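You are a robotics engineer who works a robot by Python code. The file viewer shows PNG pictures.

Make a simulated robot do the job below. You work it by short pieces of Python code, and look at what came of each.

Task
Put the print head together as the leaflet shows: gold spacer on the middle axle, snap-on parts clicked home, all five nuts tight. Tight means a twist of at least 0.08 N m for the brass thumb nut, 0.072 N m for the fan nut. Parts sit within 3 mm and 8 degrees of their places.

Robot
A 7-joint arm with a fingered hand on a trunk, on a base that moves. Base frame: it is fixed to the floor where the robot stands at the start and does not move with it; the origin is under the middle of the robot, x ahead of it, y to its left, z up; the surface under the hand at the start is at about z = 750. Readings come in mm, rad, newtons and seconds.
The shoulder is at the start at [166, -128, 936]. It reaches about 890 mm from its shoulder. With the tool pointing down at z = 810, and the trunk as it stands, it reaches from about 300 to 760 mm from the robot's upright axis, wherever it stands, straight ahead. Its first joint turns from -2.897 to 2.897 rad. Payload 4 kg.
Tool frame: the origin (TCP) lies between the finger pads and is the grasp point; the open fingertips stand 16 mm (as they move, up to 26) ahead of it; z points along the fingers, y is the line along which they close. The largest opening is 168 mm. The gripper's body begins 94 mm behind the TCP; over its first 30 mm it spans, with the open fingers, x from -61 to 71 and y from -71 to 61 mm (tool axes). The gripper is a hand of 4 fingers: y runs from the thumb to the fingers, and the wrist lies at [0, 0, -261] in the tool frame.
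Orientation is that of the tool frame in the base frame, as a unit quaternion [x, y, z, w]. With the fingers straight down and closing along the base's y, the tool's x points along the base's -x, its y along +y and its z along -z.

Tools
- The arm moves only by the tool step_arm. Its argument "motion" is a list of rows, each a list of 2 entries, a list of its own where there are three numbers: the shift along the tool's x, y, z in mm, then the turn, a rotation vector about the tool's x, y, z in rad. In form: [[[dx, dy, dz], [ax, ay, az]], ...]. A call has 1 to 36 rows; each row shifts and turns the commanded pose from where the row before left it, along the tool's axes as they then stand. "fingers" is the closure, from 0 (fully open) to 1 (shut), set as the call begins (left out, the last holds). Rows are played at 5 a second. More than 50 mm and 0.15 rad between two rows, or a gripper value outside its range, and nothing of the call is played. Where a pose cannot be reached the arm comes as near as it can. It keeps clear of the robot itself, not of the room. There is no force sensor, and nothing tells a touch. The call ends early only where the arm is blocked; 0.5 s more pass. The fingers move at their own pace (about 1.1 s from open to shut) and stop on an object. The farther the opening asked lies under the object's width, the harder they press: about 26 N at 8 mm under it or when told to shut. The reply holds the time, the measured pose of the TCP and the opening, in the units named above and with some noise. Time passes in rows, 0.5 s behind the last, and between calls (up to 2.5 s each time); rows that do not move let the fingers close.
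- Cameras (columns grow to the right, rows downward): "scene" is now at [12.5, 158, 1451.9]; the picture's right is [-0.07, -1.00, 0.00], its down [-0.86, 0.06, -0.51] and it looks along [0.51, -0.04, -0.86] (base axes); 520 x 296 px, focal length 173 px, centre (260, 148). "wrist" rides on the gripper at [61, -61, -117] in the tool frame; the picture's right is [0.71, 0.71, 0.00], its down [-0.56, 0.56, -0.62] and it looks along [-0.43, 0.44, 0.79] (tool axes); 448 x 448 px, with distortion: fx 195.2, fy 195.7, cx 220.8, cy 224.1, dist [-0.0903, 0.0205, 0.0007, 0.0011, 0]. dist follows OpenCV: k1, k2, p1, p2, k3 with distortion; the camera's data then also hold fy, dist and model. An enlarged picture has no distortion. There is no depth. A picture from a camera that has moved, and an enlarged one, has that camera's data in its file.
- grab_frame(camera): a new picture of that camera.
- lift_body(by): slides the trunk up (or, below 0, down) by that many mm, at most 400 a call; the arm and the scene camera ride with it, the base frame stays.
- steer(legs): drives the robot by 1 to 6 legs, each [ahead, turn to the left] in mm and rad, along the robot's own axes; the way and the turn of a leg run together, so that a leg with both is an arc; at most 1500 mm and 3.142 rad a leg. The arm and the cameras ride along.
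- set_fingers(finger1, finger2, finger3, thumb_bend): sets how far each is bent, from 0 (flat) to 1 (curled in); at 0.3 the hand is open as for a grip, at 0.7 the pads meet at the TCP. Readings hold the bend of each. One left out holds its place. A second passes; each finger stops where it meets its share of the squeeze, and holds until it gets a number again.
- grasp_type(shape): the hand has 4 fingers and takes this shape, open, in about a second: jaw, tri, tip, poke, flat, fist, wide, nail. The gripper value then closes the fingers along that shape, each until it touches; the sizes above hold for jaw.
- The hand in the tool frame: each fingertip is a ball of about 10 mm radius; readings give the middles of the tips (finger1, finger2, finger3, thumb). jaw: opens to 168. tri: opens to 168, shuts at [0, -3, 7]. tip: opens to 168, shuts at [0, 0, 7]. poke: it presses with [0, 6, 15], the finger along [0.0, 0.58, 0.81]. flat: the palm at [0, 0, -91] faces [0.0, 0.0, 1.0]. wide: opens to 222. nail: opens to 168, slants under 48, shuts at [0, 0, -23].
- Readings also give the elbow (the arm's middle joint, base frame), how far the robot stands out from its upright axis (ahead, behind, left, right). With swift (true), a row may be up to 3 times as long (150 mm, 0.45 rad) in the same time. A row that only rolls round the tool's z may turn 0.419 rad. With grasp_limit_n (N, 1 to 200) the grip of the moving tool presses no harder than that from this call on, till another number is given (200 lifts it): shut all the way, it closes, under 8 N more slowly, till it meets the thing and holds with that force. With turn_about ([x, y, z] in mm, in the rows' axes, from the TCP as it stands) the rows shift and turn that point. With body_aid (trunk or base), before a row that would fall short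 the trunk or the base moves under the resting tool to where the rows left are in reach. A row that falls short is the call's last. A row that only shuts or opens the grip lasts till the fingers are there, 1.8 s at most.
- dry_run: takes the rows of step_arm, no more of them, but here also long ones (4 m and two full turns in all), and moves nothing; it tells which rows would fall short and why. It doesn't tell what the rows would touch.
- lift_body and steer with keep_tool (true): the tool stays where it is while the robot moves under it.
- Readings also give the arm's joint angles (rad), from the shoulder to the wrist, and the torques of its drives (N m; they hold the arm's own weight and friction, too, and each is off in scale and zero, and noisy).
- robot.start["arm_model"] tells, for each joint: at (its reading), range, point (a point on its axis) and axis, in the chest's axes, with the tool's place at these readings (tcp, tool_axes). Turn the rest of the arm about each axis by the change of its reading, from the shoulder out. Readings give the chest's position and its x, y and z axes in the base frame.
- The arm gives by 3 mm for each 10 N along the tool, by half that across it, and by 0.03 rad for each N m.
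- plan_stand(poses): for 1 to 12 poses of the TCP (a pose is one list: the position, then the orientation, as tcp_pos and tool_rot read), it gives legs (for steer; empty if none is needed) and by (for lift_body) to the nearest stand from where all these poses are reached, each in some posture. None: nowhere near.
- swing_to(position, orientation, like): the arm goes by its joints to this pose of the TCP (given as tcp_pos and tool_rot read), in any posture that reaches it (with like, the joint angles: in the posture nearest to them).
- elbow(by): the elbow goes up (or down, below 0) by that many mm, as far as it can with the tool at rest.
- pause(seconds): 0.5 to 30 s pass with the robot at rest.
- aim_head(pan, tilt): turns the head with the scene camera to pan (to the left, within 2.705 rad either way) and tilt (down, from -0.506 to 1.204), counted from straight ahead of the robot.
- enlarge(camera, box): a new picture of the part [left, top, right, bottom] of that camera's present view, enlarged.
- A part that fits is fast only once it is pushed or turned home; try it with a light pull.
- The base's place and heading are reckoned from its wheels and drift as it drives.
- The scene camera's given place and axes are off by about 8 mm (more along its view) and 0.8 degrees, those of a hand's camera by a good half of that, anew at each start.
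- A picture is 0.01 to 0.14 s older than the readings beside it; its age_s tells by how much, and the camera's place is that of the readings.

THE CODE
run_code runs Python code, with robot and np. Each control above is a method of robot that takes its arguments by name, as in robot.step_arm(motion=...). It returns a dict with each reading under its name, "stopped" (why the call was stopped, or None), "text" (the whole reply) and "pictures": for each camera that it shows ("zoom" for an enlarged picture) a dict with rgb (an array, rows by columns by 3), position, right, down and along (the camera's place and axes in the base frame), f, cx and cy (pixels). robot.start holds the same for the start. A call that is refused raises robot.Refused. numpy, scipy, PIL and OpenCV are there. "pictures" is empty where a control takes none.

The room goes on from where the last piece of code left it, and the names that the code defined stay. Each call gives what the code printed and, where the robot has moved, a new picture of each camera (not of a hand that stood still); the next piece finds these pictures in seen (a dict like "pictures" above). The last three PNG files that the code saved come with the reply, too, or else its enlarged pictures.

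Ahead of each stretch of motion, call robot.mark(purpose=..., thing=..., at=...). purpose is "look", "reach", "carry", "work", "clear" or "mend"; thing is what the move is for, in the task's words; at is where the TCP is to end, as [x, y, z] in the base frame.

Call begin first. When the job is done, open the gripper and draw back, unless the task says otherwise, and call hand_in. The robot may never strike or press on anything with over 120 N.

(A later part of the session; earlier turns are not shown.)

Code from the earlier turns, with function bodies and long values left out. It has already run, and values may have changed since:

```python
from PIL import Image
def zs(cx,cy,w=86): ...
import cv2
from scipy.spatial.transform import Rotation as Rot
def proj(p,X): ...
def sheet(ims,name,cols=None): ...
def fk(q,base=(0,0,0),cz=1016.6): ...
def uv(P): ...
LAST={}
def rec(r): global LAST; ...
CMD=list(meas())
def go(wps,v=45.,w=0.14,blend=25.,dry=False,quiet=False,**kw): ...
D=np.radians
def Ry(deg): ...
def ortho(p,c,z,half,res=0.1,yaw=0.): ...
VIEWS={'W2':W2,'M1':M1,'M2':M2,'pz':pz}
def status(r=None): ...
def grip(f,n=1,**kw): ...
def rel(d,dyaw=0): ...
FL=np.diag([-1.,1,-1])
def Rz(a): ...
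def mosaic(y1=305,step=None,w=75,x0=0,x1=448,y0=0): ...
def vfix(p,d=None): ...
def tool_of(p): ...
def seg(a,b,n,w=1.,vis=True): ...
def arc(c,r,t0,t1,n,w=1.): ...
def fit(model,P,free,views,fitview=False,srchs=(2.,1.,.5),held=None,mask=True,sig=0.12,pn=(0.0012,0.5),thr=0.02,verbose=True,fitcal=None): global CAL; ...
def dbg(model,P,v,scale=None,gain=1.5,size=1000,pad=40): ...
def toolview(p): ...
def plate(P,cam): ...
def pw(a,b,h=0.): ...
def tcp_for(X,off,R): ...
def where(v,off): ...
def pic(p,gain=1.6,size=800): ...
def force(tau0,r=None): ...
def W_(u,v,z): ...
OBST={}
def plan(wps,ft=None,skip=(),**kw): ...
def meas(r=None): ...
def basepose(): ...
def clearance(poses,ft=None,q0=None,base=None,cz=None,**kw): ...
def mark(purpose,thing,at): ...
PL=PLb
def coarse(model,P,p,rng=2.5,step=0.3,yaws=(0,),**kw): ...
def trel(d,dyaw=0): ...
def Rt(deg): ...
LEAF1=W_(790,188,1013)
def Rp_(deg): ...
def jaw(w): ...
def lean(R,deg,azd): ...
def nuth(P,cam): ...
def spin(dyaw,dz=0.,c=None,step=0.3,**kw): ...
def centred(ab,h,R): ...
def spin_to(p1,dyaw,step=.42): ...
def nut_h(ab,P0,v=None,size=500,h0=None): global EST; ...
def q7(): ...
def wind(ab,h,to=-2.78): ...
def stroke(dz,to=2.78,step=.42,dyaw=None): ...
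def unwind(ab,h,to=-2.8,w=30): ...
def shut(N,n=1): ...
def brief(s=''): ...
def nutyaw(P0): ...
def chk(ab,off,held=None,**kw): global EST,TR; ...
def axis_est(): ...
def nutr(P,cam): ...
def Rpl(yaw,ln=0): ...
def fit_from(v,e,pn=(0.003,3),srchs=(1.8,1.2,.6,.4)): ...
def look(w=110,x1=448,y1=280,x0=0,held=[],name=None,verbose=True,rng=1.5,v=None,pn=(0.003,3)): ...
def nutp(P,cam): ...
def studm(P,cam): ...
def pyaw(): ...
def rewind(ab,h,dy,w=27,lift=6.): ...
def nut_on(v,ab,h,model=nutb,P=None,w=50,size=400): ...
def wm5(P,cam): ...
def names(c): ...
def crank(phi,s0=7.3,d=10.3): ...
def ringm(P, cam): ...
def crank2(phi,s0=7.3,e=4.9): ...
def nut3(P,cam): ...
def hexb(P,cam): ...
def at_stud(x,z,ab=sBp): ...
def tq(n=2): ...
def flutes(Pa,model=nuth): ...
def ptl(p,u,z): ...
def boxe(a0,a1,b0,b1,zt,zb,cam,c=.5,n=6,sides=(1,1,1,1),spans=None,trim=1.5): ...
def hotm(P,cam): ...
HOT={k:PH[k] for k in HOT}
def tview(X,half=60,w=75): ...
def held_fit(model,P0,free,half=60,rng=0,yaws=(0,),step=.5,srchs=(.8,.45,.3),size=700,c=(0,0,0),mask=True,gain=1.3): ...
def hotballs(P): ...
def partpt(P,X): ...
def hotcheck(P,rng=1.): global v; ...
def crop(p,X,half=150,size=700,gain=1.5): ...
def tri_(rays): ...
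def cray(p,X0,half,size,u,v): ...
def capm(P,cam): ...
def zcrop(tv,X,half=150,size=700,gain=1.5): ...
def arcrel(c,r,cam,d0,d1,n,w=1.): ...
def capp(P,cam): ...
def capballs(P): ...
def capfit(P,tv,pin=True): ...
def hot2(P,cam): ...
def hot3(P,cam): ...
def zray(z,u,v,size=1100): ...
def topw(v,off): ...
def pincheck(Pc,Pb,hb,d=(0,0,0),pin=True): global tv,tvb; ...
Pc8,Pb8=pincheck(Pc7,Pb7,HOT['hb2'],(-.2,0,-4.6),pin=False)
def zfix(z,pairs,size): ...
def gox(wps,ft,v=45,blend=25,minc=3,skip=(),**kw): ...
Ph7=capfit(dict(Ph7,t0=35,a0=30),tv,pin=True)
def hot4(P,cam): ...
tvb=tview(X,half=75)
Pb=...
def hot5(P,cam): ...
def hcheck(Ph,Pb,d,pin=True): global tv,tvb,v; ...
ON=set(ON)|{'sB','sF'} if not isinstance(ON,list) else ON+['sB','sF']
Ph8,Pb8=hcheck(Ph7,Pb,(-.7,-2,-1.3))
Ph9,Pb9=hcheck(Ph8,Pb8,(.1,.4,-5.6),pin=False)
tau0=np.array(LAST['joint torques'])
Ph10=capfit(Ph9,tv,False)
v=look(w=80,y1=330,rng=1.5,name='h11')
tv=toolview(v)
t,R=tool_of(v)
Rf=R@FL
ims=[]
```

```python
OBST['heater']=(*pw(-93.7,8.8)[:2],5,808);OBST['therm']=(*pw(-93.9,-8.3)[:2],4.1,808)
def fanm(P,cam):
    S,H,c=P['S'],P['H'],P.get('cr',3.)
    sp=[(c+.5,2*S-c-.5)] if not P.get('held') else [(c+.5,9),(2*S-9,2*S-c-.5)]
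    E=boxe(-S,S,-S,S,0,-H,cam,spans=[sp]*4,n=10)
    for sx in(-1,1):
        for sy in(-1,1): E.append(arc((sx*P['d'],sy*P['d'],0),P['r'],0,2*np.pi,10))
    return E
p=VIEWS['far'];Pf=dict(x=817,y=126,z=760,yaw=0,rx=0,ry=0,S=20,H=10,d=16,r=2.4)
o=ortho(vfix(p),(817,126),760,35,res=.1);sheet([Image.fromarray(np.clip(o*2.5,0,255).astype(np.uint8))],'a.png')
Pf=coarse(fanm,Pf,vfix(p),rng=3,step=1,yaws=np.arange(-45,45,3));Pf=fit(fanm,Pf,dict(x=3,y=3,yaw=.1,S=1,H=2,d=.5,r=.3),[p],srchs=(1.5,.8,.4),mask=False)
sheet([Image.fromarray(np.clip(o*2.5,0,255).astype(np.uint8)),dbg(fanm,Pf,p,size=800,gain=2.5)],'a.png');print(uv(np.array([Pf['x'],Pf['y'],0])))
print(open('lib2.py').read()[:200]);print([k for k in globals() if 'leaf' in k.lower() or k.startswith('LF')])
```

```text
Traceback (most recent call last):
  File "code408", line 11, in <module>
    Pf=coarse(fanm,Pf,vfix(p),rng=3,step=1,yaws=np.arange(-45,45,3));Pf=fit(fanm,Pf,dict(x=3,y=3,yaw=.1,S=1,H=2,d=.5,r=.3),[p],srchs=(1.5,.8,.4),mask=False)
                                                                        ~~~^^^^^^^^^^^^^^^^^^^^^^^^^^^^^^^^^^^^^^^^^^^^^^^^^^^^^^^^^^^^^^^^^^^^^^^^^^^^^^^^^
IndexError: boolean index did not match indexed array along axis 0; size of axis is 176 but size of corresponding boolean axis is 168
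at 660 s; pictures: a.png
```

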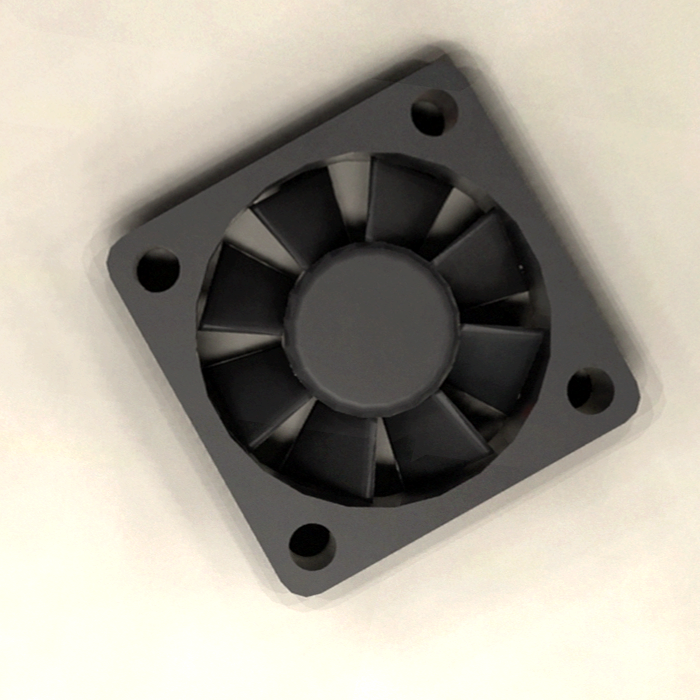

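```python
def sq(S,zt,zb,cam,spans,n,c=.15):
    E=[]
    for k in range(4):
        R=Rz(k*np.pi/2);near=(R.T@cam)[0]>S+3
        for s0,s1 in spans:
            z=zb+c if near else zt-c
            E.append(seg(R@[S-c,s0,z],R@[S-c,s1,z],n))
    return E
def fanm(P,cam):
    E=sq(P['S'],0,-P['H'],cam,[(-16.5,-11),(11,16.5)] if P.get('held') else [(-16.5,0),(0,16.5)],5)
    for sx in(-1,1):
        for sy in(-1,1): E.append(arc((sx*P['d'],sy*P['d'],0),P['r'],0,2*np.pi,10))
    return E
Pf=dict(x=819.1,y=123.6,z=760,yaw=D(29.5),rx=0,ry=0,S=20,H=10,d=16,r=2.3)
Pf=fit(fanm,Pf,dict(x=3,y=3,yaw=.1,S=1,H=2,d=.5,r=.3),[p],srchs=(1.,.6,.4),mask=False)
dbg(fanm,Pf,p,size=800,gain=2.5).save('a.png');print(uv(np.array([Pf['x'],Pf['y'],0])))
fy=np.degrees(Pf['yaw']);OBST.pop('fan',None);cs=[CMD[0].copy(),CMD[1].copy()]
for k in range(4):
    Rh=Ry(fy+90*k);pf=np.array([Pf['x'],Pf['y'],769.])
    print('map yaw',round(fy+90*k,1));clearance([(pf+[0,0,dz],Rh) for dz in(60,40,20,0)],jaw(54),q0=np.array([.3,-1.0,1.2,.9,0,1.1,np.radians(-(fy+90*k)-45+180)%(2*np.pi)-np.pi]))
```

```text
view 0 edges 58/80 inl 52 mad 0.013
   x=819.02(0.02) y=123.62(0.03) yaw=29.30(0.07) S=20.60(0.02) H=10.00(2.00) d=15.96(0.03) r=2.34(0.03)
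[794.032 235.869   0.   ]
map yaw 29.3
clear {'ik': (-0.0, 3), 'arm-leaf': (0.9, 3), 'hand-leaf': (1.6, 0), 'wall': (92.5, 0), 'table': (-0.5, 3)} q [ 0.46 -0.9   1.27  0.86 -0.    1.01 -1.78]
map yaw 119.3
clear {'ik': (-19.1, 3), 'arm-leaf': (-18.2, 3), 'hand-leaf': (5.0, 2), 'wall': (40.3, 3), 'table': (-0.5, 3)} q [ 0.55 -0.94  1.69  0.03 -0.4   1.43 -3.  ]
map yaw 209.3
clear {'ik': (-0.0, 3), 'arm-leaf': (0.9, 3), 'hand-leaf': (5.0, 2), 'wall': (92.5, 0), 'table': (-0.5, 3)} q [ 0.46 -0.9   1.27  0.86 -0.    1.01  1.37]
map yaw 299.3
clear {'ik': (-0.0, 3), 'arm-leaf': (0.8, 3), 'hand-leaf': (5.0, 2), 'wall': (92.5, 0), 'table': (-0.5, 3)} q [ 0.46 -0.9   1.27  0.86 -0.    1.01 -0.21]
at 660 s; pictures: a.png
```

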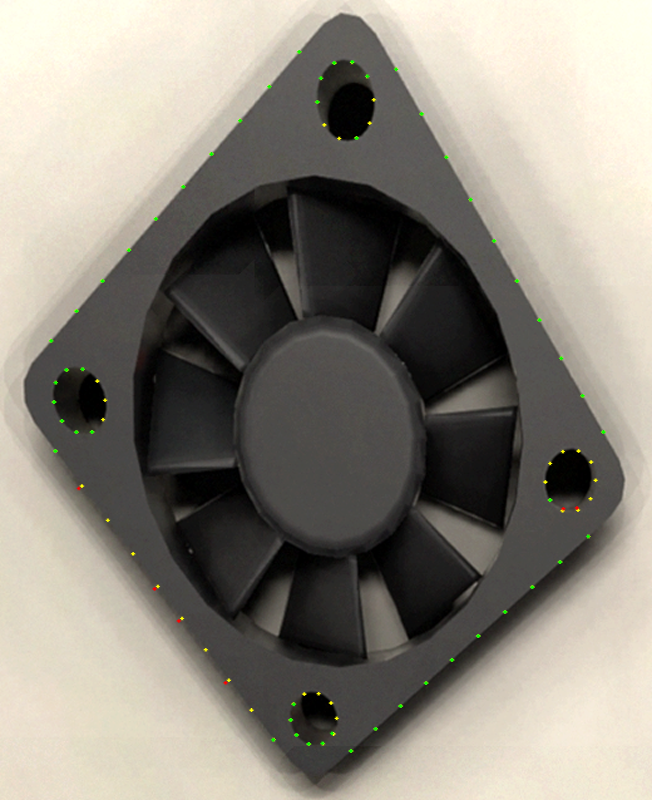

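```python
b,cz=basepose();q=np.array(LAST['joint angles']);out=fk(q,b,cz);pts=np.array(out[2]);print(pts.round(0))
s=proj(seen['scene'],pts[5]);print(s)
z=zs(s[0],s[1]+8,110);im=cv2.resize(np.clip(z['rgb']*1.5,0,255).astype(np.uint8),None,fx=3,fy=3,interpolation=cv2.INTER_CUBIC)
fw=pts[5]-pts[3];fw[2]=0;fw/=np.linalg.norm(fw);axw=np.cross([0,0,1],fw)
zo=np.array([0.1,24.9])*30/110
def dot(X,col,r=2):
    u=(proj(z,X)[:2]+zo+.5)*3-.5;cv2.circle(im,tuple(np.round(u).astype(int)),r,col,-1)
for P_ in pts[3:]: dot(P_,(255,0,0),5)
for s_ in(-40,40):
    for a in np.linspace(0,6.28,40): dot(pts[5]+s_*axw+35*(np.cos(a)*fw+np.sin(a)*np.array([0,0,1])),(255,255,0) if s_>0 else (0,255,255))
tcp=meas()[0]
for h in(150,190):
    for a in np.linspace(0,6.28,40): dot(tcp+[42*np.cos(a),42*np.sin(a),h],(0,255,0))
Image.fromarray(im).save('a.png')
```

```text
[[ 183.   59.  950.]
 [ 129.  -97. 1030.]
 [ 129.  -97. 1110.]
 [ 253. -115. 1343.]
 [ 373. -132. 1166.]
 [ 404. -136. 1098.]
 [ 403. -136. 1028.]
 [ 403. -136.  837.]]
[355.538 134.335]
at 660 s; pictures: a.png
```

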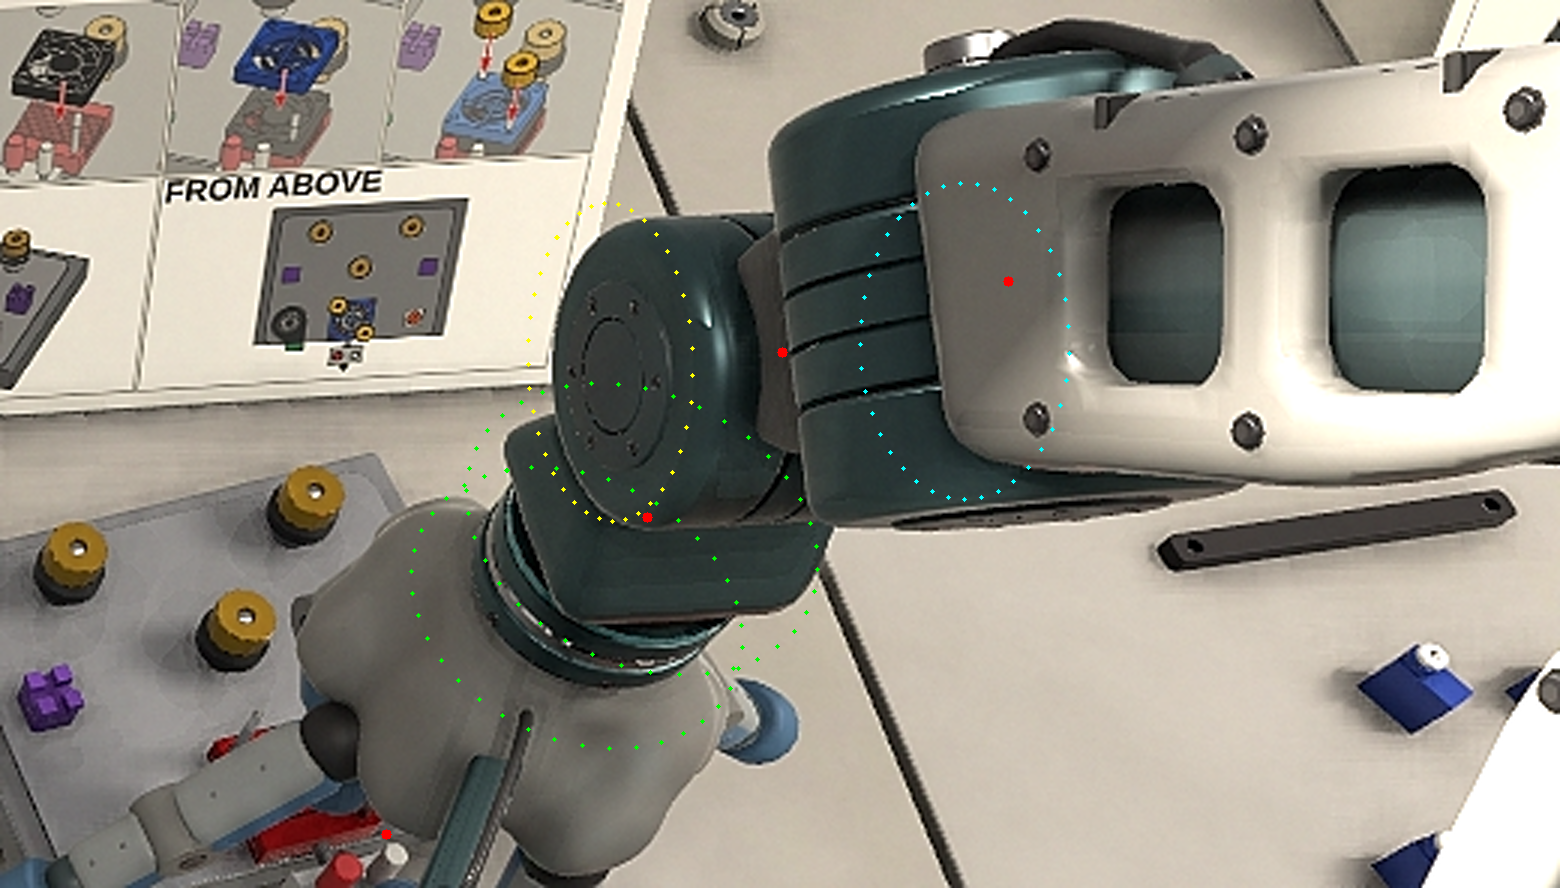

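```python
Rh=lean(Ry(fy+180),2.0,90-8.05);print('top leans to',-Rh[:,2])
pf=W_(794.5,235.9+6,769+34)-[2,1,0]
w1=[rel((3,6,22)),(W_(520,130,872),Rt(255))]
w2=[(W_(660,285,875),Rt(228)),(W_(775,272,850),Rh),(pf+[0,0,14],Rh),(pf,Rh)]
mark('reach','fan',pf-[0,0,34])
if gox(w1,LAST['fingertips'],blend=18):
    rec(robot.grasp_type(shape='jaw'))
    plan(w2+[(pf-[0,0,34],Rh)],ft=jaw(60),blend=25)
```

```text
top leans to [0.01  0.034 0.999]
clear {'ik': (-0.0, 22), 'arm-leaf': (244.0, 22), 'hand-leaf': (129.5, 22), 'wall': (362.0, 22), 'table': (69.8, 0)} q [ 1.35 -1.94  0.5   1.92 -0.    0.73  0.85]
t 662.1 tcp [534.4  57.4 873. ] err [1.4 0.7 1. ] roterr mrad [0. 0. 2.] yaw -112.8 w 23.6
   q [1.349, -1.941, 0.49, 1.909, 0.002, 0.742, 0.848] tau [0.2, -1.01, -12.96, -4.05, -0.16, -0.15, -0.09] cz 1107.7 tips [0.7, 22.0, 7.5] [0.0, -21.2, 6.4]
clear {'ik': (-0.0, 36), 'arm-leaf': (14.0, 36), 'hand-leaf': (17.6, 33), 'wall': (92.7, 36), 'table': (-1.5, 36)} q [ 0.45 -0.92  1.29  0.81  0.06  1.05  1.35]
at 663 s; pictures: scene, wrist
```

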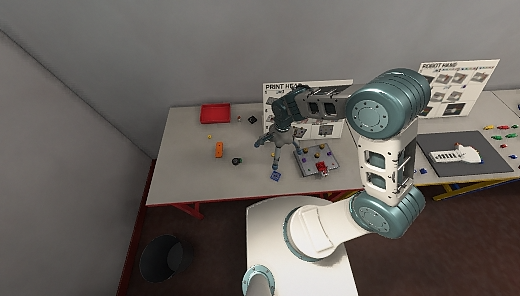

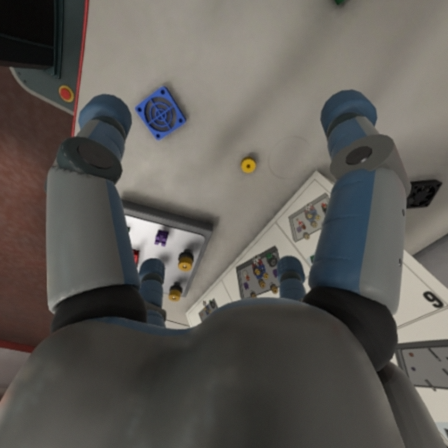

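```python
VIEWS['g1']=mosaic(w=75,x0=110,x1=300,y0=60,y1=200)
if gox(w2,jaw(64),v=42,blend=25,fingers=1-64/168):
    t,R=meas();X=(R@FL).T@(np.array([Pf['x'],Pf['y'],760.])-t-[0,2,0]);Rr=(R@FL).T@Rz(Pf['yaw']);e=Rot.from_matrix(Rr).as_euler('xyz');print(X,np.degrees(e))
    P0=dict(Pf,x=X[0],y=X[1],z=X[2],rx=e[0],ry=e[1],yaw=e[2])
    Pf1,im=held_fit(fanm,P0,dict(x=3,y=3,z=2,yaw=.1,H=1,S=.3),half=70,rng=3,step=.5,size=900,gain=2.2)
    s=proj(seen['scene'],LEAF1);sheet([im,pic(zs(s[0]-8,s[1]+8,70),1.3,1000)],'a.png')
```

```text
clear {'ik': (-0.0, 33), 'arm-leaf': (29.9, 33), 'hand-leaf': (17.2, 31), 'wall': (92.1, 33), 'table': (32.5, 33)} q [ 0.47 -0.95  1.22  0.83  0.06  1.11  1.34]
t 665.7 tcp [820.5 127.6 803.5] err [ 2.1 -0.9  0.5] roterr mrad [ 3.  5. -4.] yaw -150.9 w 62.7
   q [0.447, -0.918, 1.216, 0.826, 0.056, 1.124, 1.339] tau [0.54, -0.96, -19.93, -5.35, 0.06, -0.13, -0.06] cz 1105.1 tips [0.7, 40.7, 6.8] [0.3, -41.2, 8.0]
[  2.989   3.648 -43.68 ] [   1.119   -1.598 -179.785]
  view 0 edges 38/80 inl 27 mad 0.055
   x=2.72(0.38) y=1.17(0.41) z=-43.09(0.92) yaw=-180.32(0.17) H=9.48(0.68) S=20.55(0.12)
at 666 s; pictures: scene, wrist, a.png
```

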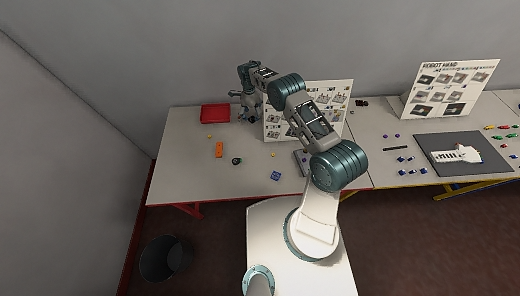

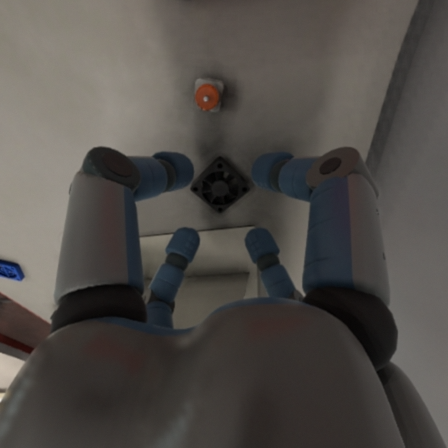

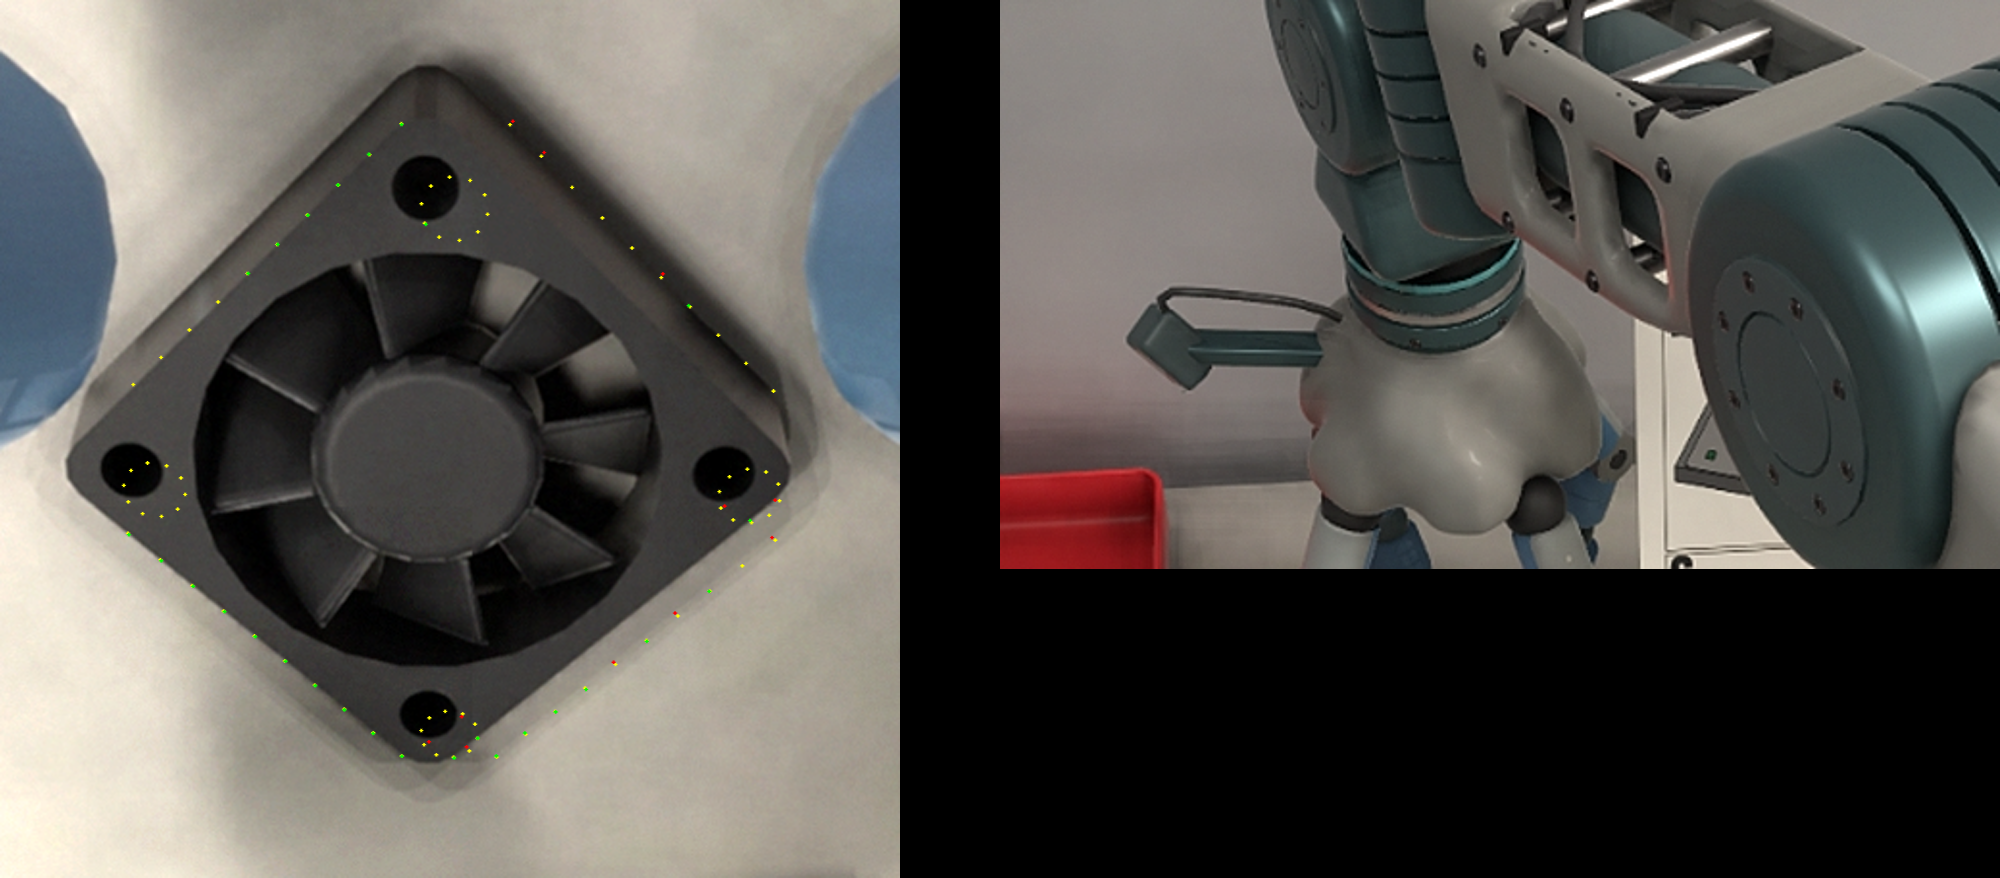

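```python
def fanh(P,cam): return [arc((sx*P['d'],sy*P['d'],0),P['r'],0,2*np.pi,12) for sx in(-1,1) for sy in(-1,1)]
tv=tview(np.array([2,0,-43.]),70)
Q=coarse(fanh,dict(Pf1,y=-1.5,S=20.6,d=16),tv,rng=2,step=.4);Q=fit(fanh,Q,dict(x=3,y=3,z=3,yaw=.1,r=.2),[tv],srchs=(.8,.4),mask=False)
Pf1=fit(fanm,Q,dict(x=3,y=3,z=3,yaw=.1,S=.3,H=1),[tv],srchs=(.5,.3),mask=False)
VIEWS['pr1']=mosaic(w=75,x0=170,x1=250,y0=55,y1=135)
t,R=meas();print('fan in map',t+R@FL@partpt(Pf1,(0,0,0)))
sheet([dbg(fanm,Pf1,tv,size=800,gain=2.2),crop(vfix(VIEWS['pr1']),(831,201,770),200,800,2)],'a.png')
```

```text
view 0 edges 15/48 inl 15 mad 0.011
   x=3.54(0.19) y=-0.68(0.22) z=-44.87(0.67) yaw=-180.00(0.15) r=2.34(0.04)
  view 0 edges 47/80 inl 47 mad 0.018
   x=3.56(0.14) y=-0.60(0.15) z=-45.04(0.46) yaw=-179.98(0.10) S=20.73(0.10) H=9.74(0.40)
fan in map [816.433 125.01  758.569]
at 666 s; pictures: a.png
```

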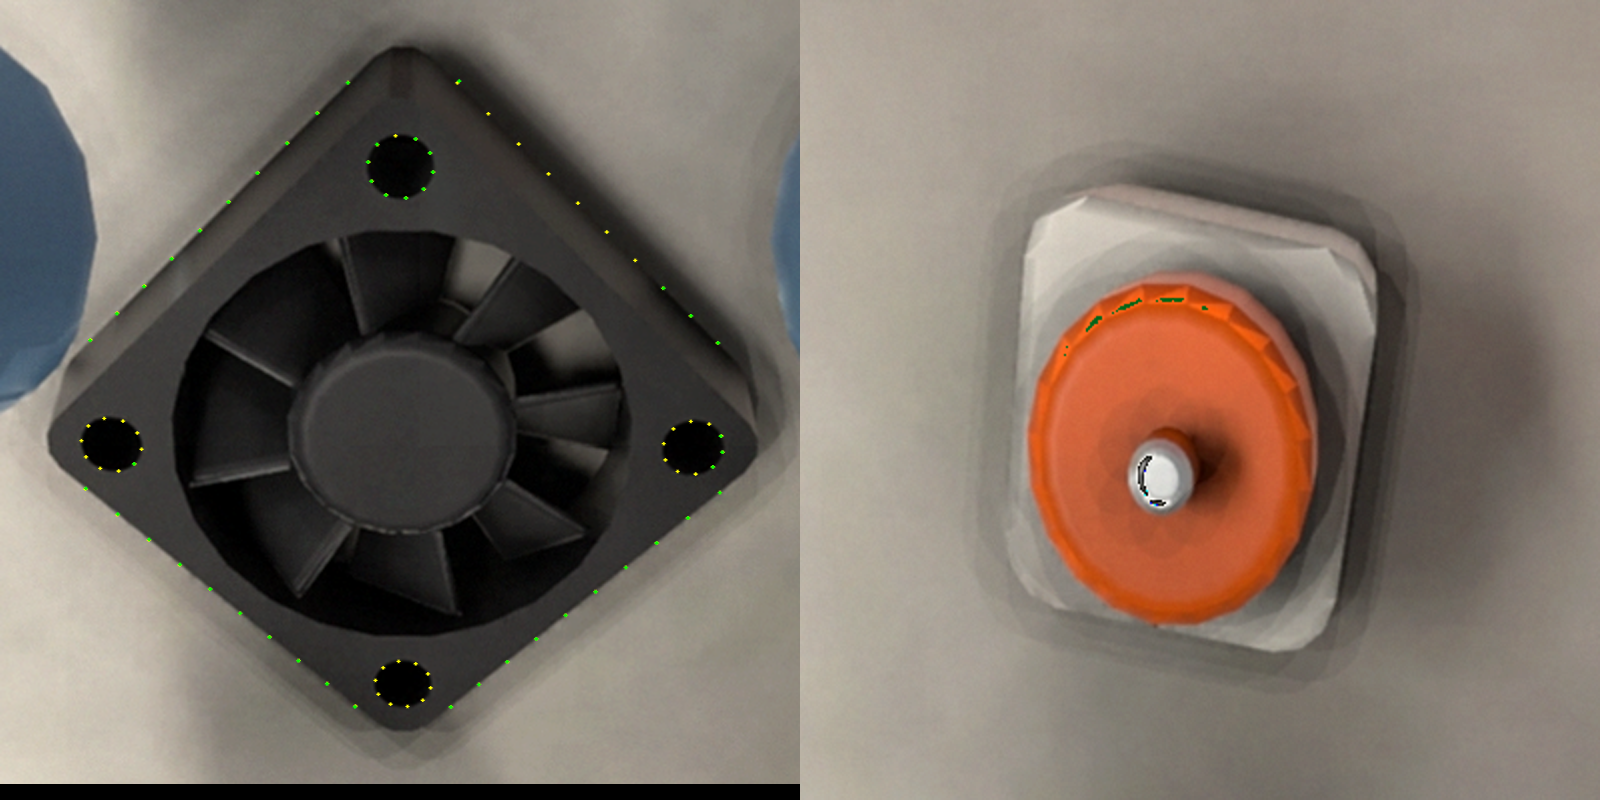

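```python
tau0=np.array(LAST['joint torques'])
go([trel((.3,-2.6,-8)),trel((.3,-2.6,-36.0))],v=8,blend=4);print(force(tau0))
def fanfit(P,rng=2,free=dict(x=3,y=3,z=3,yaw=.1,rx=.05,ry=.05),half=75,gain=2.2,model=None):
    global tv
    model=model or fanm
    tv=tview(np.array([P['x'],P['y'],P['z']]),half)
    Q=coarse(fanh,P,tv,rng=rng,step=.4,yaws=(-2,0,2)) if rng else P
    Q=fit(fanh,Q,dict(x=3,y=3,z=3,yaw=.1),[tv],srchs=(.8,.4),mask=False,verbose=False)
    Q=fit(model,Q,free,[tv],srchs=(.5,.3),mask=False);return Q,dbg(model,Q,tv,size=800,gain=gain,pad=70)
Pf2,im=fanfit(dict(Pf1,x=4.1,y=2.9,z=-9,H=10));s=proj(seen['scene'],LEAF1);sheet([im,pic(zs(s[0]-5,s[1]+6,50),1.3,1000)],'a.png')
```

```text
t 667.5 tcp [818.4 130.9 769.6] err [1.6 0.2 2.6] roterr mrad [6. 2. 0.] yaw -150.7 w 63.0
   q [0.431, -0.904, 1.281, 0.829, 0.047, 1.052, 1.351] tau [0.93, -0.46, -18.25, -4.27, 0.06, -0.11, -0.08] cz 1105.1 tips [0.7, 40.7, 6.8] [0.3, -41.2, 8.0]
[-0.066 -0.45  -3.339]
  view 0 edges 56/80 inl 55 mad 0.013
   x=3.88(0.07) y=4.13(0.07) z=-10.21(0.15) yaw=-179.99(0.10) rx=1.00(0.19) ry=-1.41(0.18)
at 668 s; pictures: scene, wrist, a.png
```

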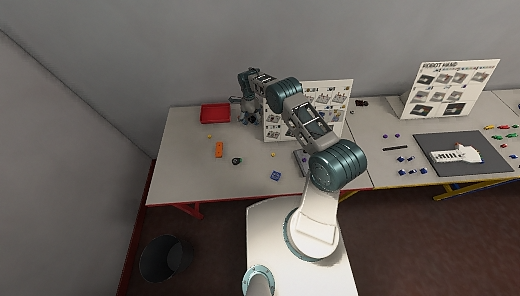

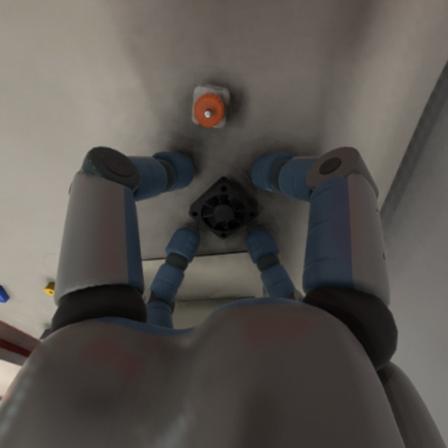

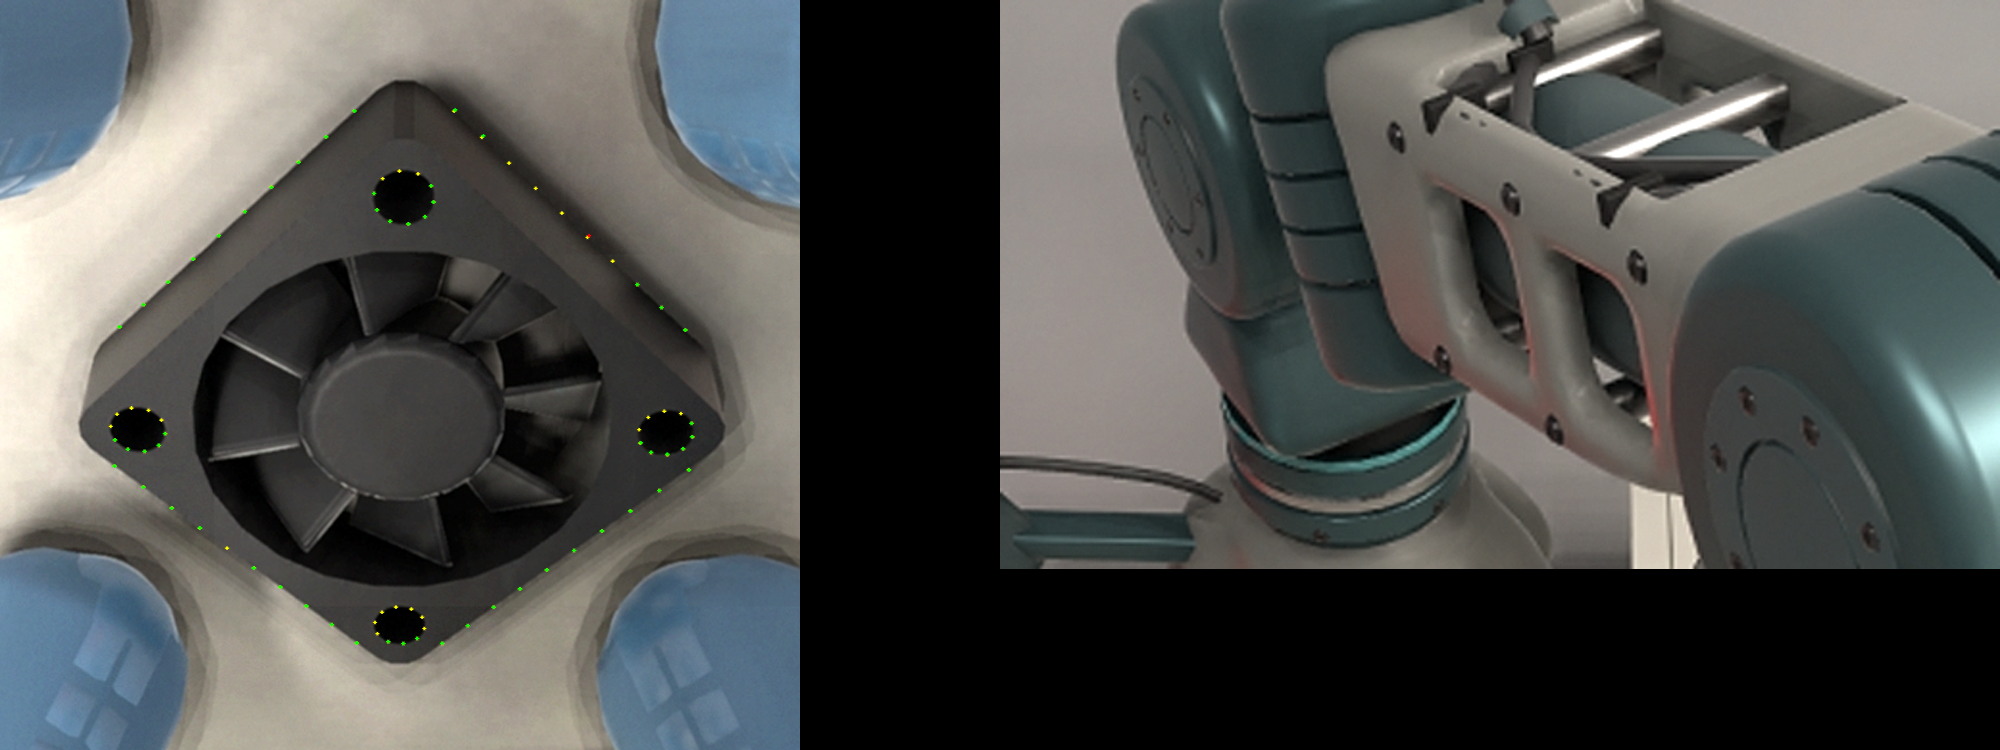

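```python
go([(CMD[0]+W_(0,-1.,-.3),lean(Ry(fy+180),0.35,82))],v=3,w=.012);print(force(tau0))
r=shut(5,2);status(r);print(r['fingertips'],force(tau0))
Pf3,im=fanfit(dict(Pf2,x=2,y=1.2,z=-9.2,rx=0,ry=0,held=1),rng=3);im.save('a.png')
```

```text
t 668.9 tcp [818.2 128.6 767.6] err [ 1.5 -1.1  0.9] roterr mrad [5. 2. 0.] yaw -150.7 w 63.9
   q [0.475, -0.937, 1.3, 0.806, 0.003, 1.04, 1.377] tau [0.29, -0.35, -18.68, -4.7, -0.11, -0.09, -0.01] cz 1107.9 tips [0.7, 40.7, 6.8] [0.3, -41.2, 8.0]
[-0.238  0.239 -2.273]
t 669.8 tcp [818.  128.9 767.8] err [ 1.3 -0.8  1.1] roterr mrad [4. 6. 0.] yaw -150.7 w 40.8
   q [0.473, -0.934, 1.3, 0.806, -0.002, 1.042, 1.379] tau [0.32, -0.19, -18.36, -4.81, 0.11, -0.1, -0.03] cz 1107.8 tips [0.4, 30.7, 6.9] [-0.2, -29.1, 6.8]
[[31.1, -0.4, 6.0], [0.4, 30.7, 6.9], [-29.7, -0.4, 6.7], [-0.2, -29.1, 6.8]] [ 0.077 -0.31  -2.687]
  view 0 edges 59/80 inl 52 mad 0.019
   x=0.55(0.09) y=0.35(0.08) z=-9.10(0.18) yaw=-180.37(0.10) rx=-0.22(0.19) ry=-0.41(0.19)
at 670 s; pictures: scene, wrist, a.png
```

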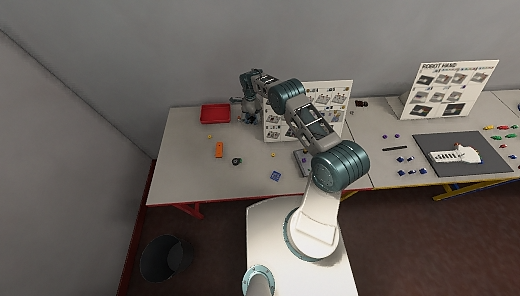

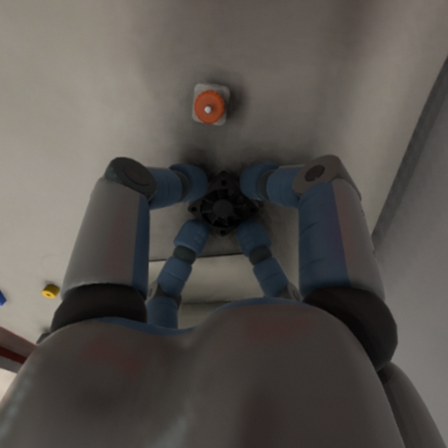

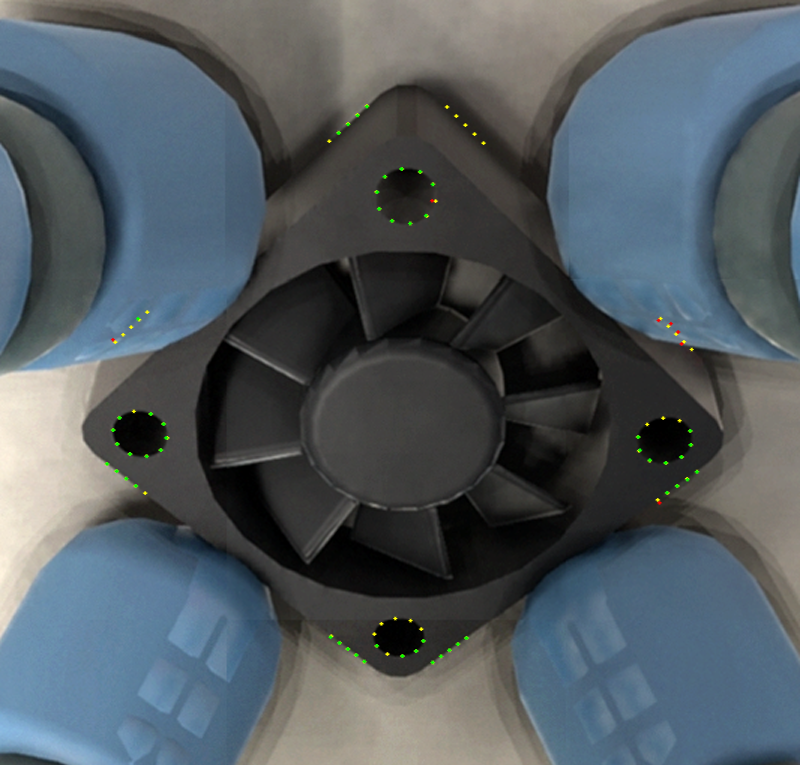

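```python
Rg=Rp_(180.3);offF=partpt(Pf3,(0,0,-10));EST=np.array([1.8,2.5,.6]);ph=tcp_for(pw(-55,0,39.5+5),offF,Rg)-EST
mark('carry','fan',ph-[0,0,32])
go([rel((0,0,6)),(CMD[0]+W_(-4,9,24),CMD[1])],v=9,blend=5)
Pf4,im=fanfit(Pf3,rng=1.2);im.save('a.png')
wps=[(W_(740,272,815),Rt(215)),(W_(630,268,825),Rt(210)),(W_(520,130,845),Rt(200)),(ph+[8,22,12],Rg),(ph+[0,0,7],Rg),(ph,Rg)]
plan(wps,ft=LAST['fingertips'],blend=22)
```

```text
t 671.4 tcp [817.1 137.9 791.3] err [ 3.1 -1.2  0.6] roterr mrad [1. 7. 0.] yaw -150.7 w 35.8
   q [0.476, -0.956, 1.244, 0.829, 0.003, 1.075, 1.395] tau [-0.13, -0.18, -19.19, -5.43, -0.12, -0.08, -0.02] cz 1107.8 tips [-0.7, 28.9, 7.1] [-0.8, -27.4, 6.4]
  view 0 edges 64/80 inl 62 mad 0.016
   x=0.59(0.08) y=0.76(0.08) z=-9.68(0.17) yaw=-180.50(0.11) rx=0.83(0.19) ry=-0.37(0.20)
clear {'ik': (-0.0, 48), 'arm-leaf': (28.0, 0), 'hand-leaf': (22.2, 10), 'wall': (106.3, 0), 'table': (23.3, 0)} q [ 1.75 -1.74  0.44  2.19 -0.    0.51  1.37]
at 671 s; pictures: scene, wrist, a.png
```

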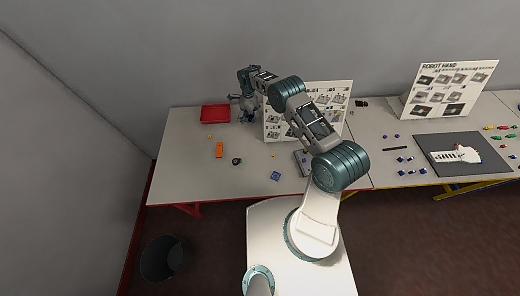

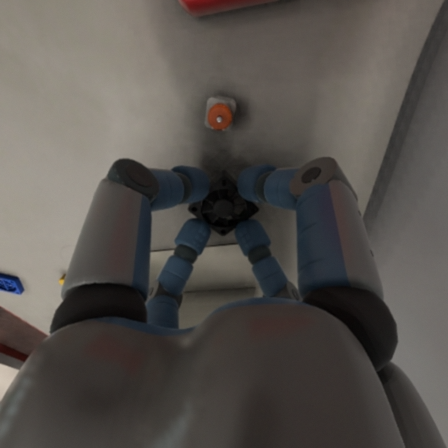

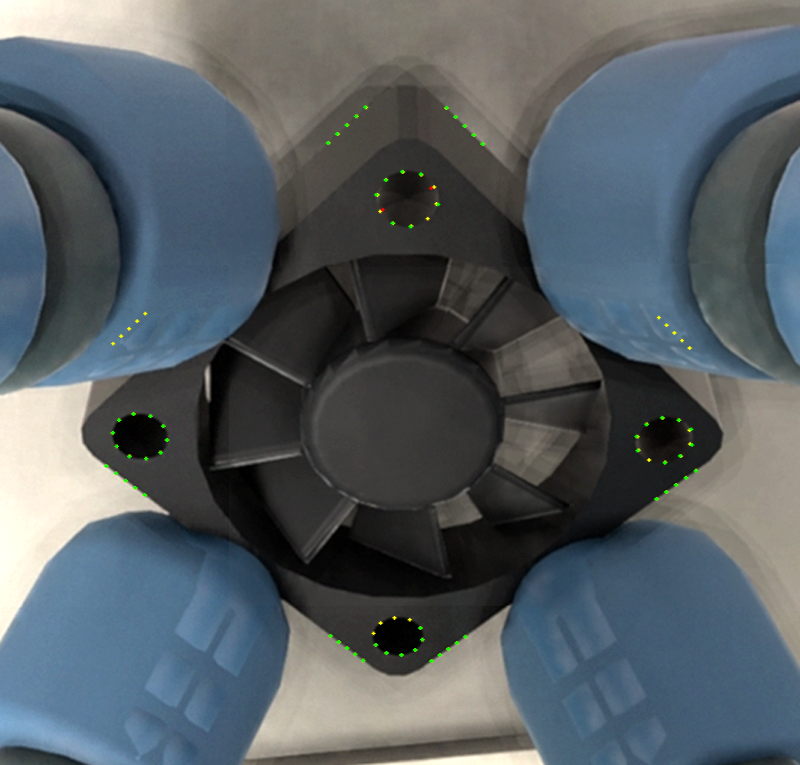

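```python
w1=[(W_(745,272,797),Rt(215)),(W_(620,270,797),Rt(210)),(W_(530,170,803),Rt(203))]
if gox(w1,LAST['fingertips'],v=36,blend=22):
    Pf5,im=fanfit(Pf4,rng=1.2);im.save('a.png')
```

```text
clear {'ik': (-0.0, 27), 'arm-leaf': (27.4, 0), 'hand-leaf': (23.2, 11), 'wall': (106.5, 0), 'table': (21.7, 0)} q [ 1.25 -1.92  0.72  1.83 -0.    0.59  1.84]
t 674.0 tcp [549.9  94.1 804.4] err [ 1.4 -0.9  1.4] roterr mrad [ 4. -1. -4.] yaw -165.2 w 35.4
   q [1.246, -1.916, 0.709, 1.834, -0.003, 0.595, 1.843] tau [-0.29, -0.08, -14.27, -4.4, 0.01, -0.03, 0.03] cz 1106.1 tips [-0.1, 28.5, 6.8] [-0.8, -27.4, 6.4]
  view 0 edges 67/80 inl 65 mad 0.015
   x=0.51(0.07) y=0.86(0.07) z=-10.02(0.14) yaw=-180.53(0.09) rx=0.91(0.17) ry=-0.10(0.17)
at 674 s; pictures: scene, wrist, a.png
```

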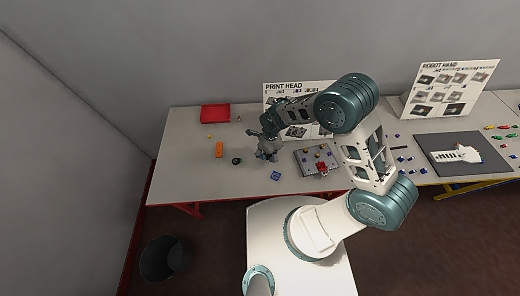

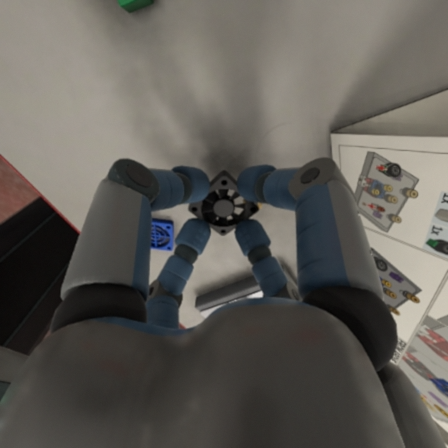

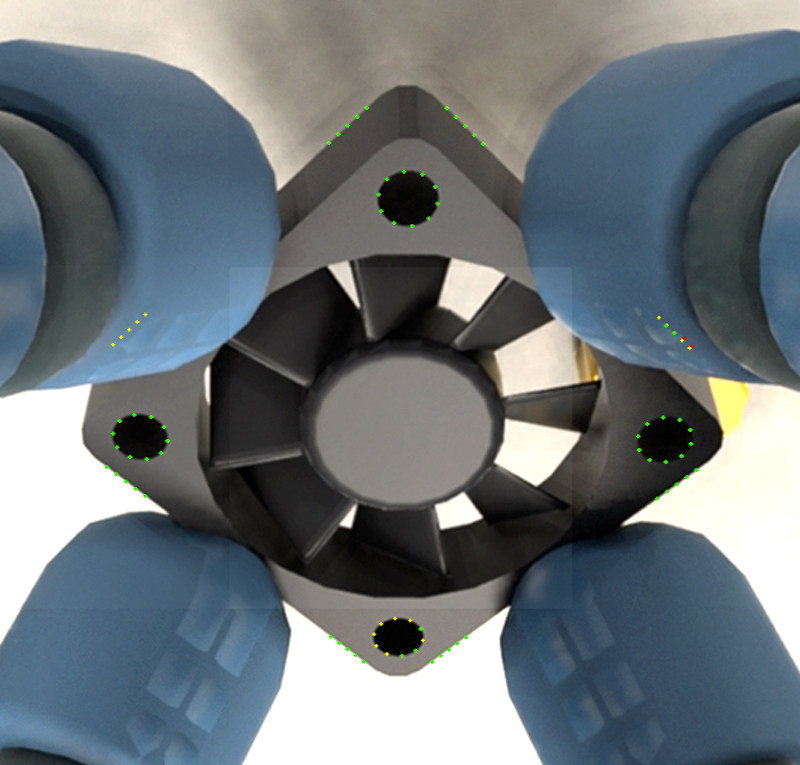

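```python
offF=partpt(Pf5,(0,0,-10));Rg=Rp_(180.6);ph=tcp_for(pw(-55,0,39.5+4.5),offF,Rg)-EST
wps=[(W_(490,70,842),Rt(197)),(ph+[6,25,11],Rg),(ph+[0,0,6],Rg),(ph,Rg)]
def fanballs(P): return [(partpt(P,(a,b,-5)),9.) for a in(-14,0,14) for b in(-14,0,14)]
def fancheck(P,rng=1.5,**kw):
    global v
    P,im=fanfit(P,rng=.8,**kw);v=look(w=90,y1=280,held=fanballs(P),rng=rng)
    Hs=[where(v,partpt(P,(sx*16,sy*16,-P['H']))) for sx in(-1,1) for sy in(-1,1)]
    for S_ in((-38.98,16.05),(-71.01,-15.98)): print('  hole-stud',min(((h-[*S_,0]) for h in Hs),key=lambda e:np.hypot(e[0],e[1])).round(2))
    sheet([im,dbg(plate,PL,v,size=1000)],'a.png');return P
TR=np.array([.8,2.2,0.])
if gox(wps,LAST['fingertips'],v=32,blend=20,minc=2): Pf6=fancheck(Pf5,rng=2)
```

```text
clear {'ik': (-0.0, 24), 'arm-leaf': (203.6, 0), 'hand-leaf': (86.7, 0), 'wall': (354.5, 0), 'table': (35.3, 0)} q [ 1.74 -1.73  0.43  2.2  -0.    0.51  1.36]
t 676.7 tcp [ 445.5 -143.6  837.8] err [ 1.2 -0.7  0.5] roterr mrad [ 2.  0. -2.] yaw -176.3 w 36.0
   q [1.731, -1.726, 0.429, 2.196, -0.002, 0.518, 1.361] tau [-0.39, -0.92, -11.64, -3.09, 0.03, -0.12, -0.03] cz 1105.7 tips [-0.1, 28.5, 6.8] [-0.8, -27.4, 6.4]
  view 0 edges 57/80 inl 56 mad 0.018
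   x=0.34(0.08) y=0.85(0.07) z=-9.82(0.16) yaw=-180.54(0.09) rx=1.05(0.18) ry=0.08(0.19)
view 0 edges 74/150 inl 72 mad 0.021 d [-0.3 -1.9 -0.8] [ 0.65 -3.05 -0.28] sd [0.46 0.3  0.17] | starts [72, 48, 14, 72, 39]
  tool in plate [-53.84  -1.08  63.24] tilt mrad [-1.9  2.9] yaw -179.58 true-read [ 1.4  1.5 -0.7] true-CMD [ 2.6  0.8 -0.2]
  hole-stud [ 0.79 -1.78 43.71]
  hole-stud [ 0.75 -1.67 43.13]
at 677 s; pictures: scene, wrist, a.png
```

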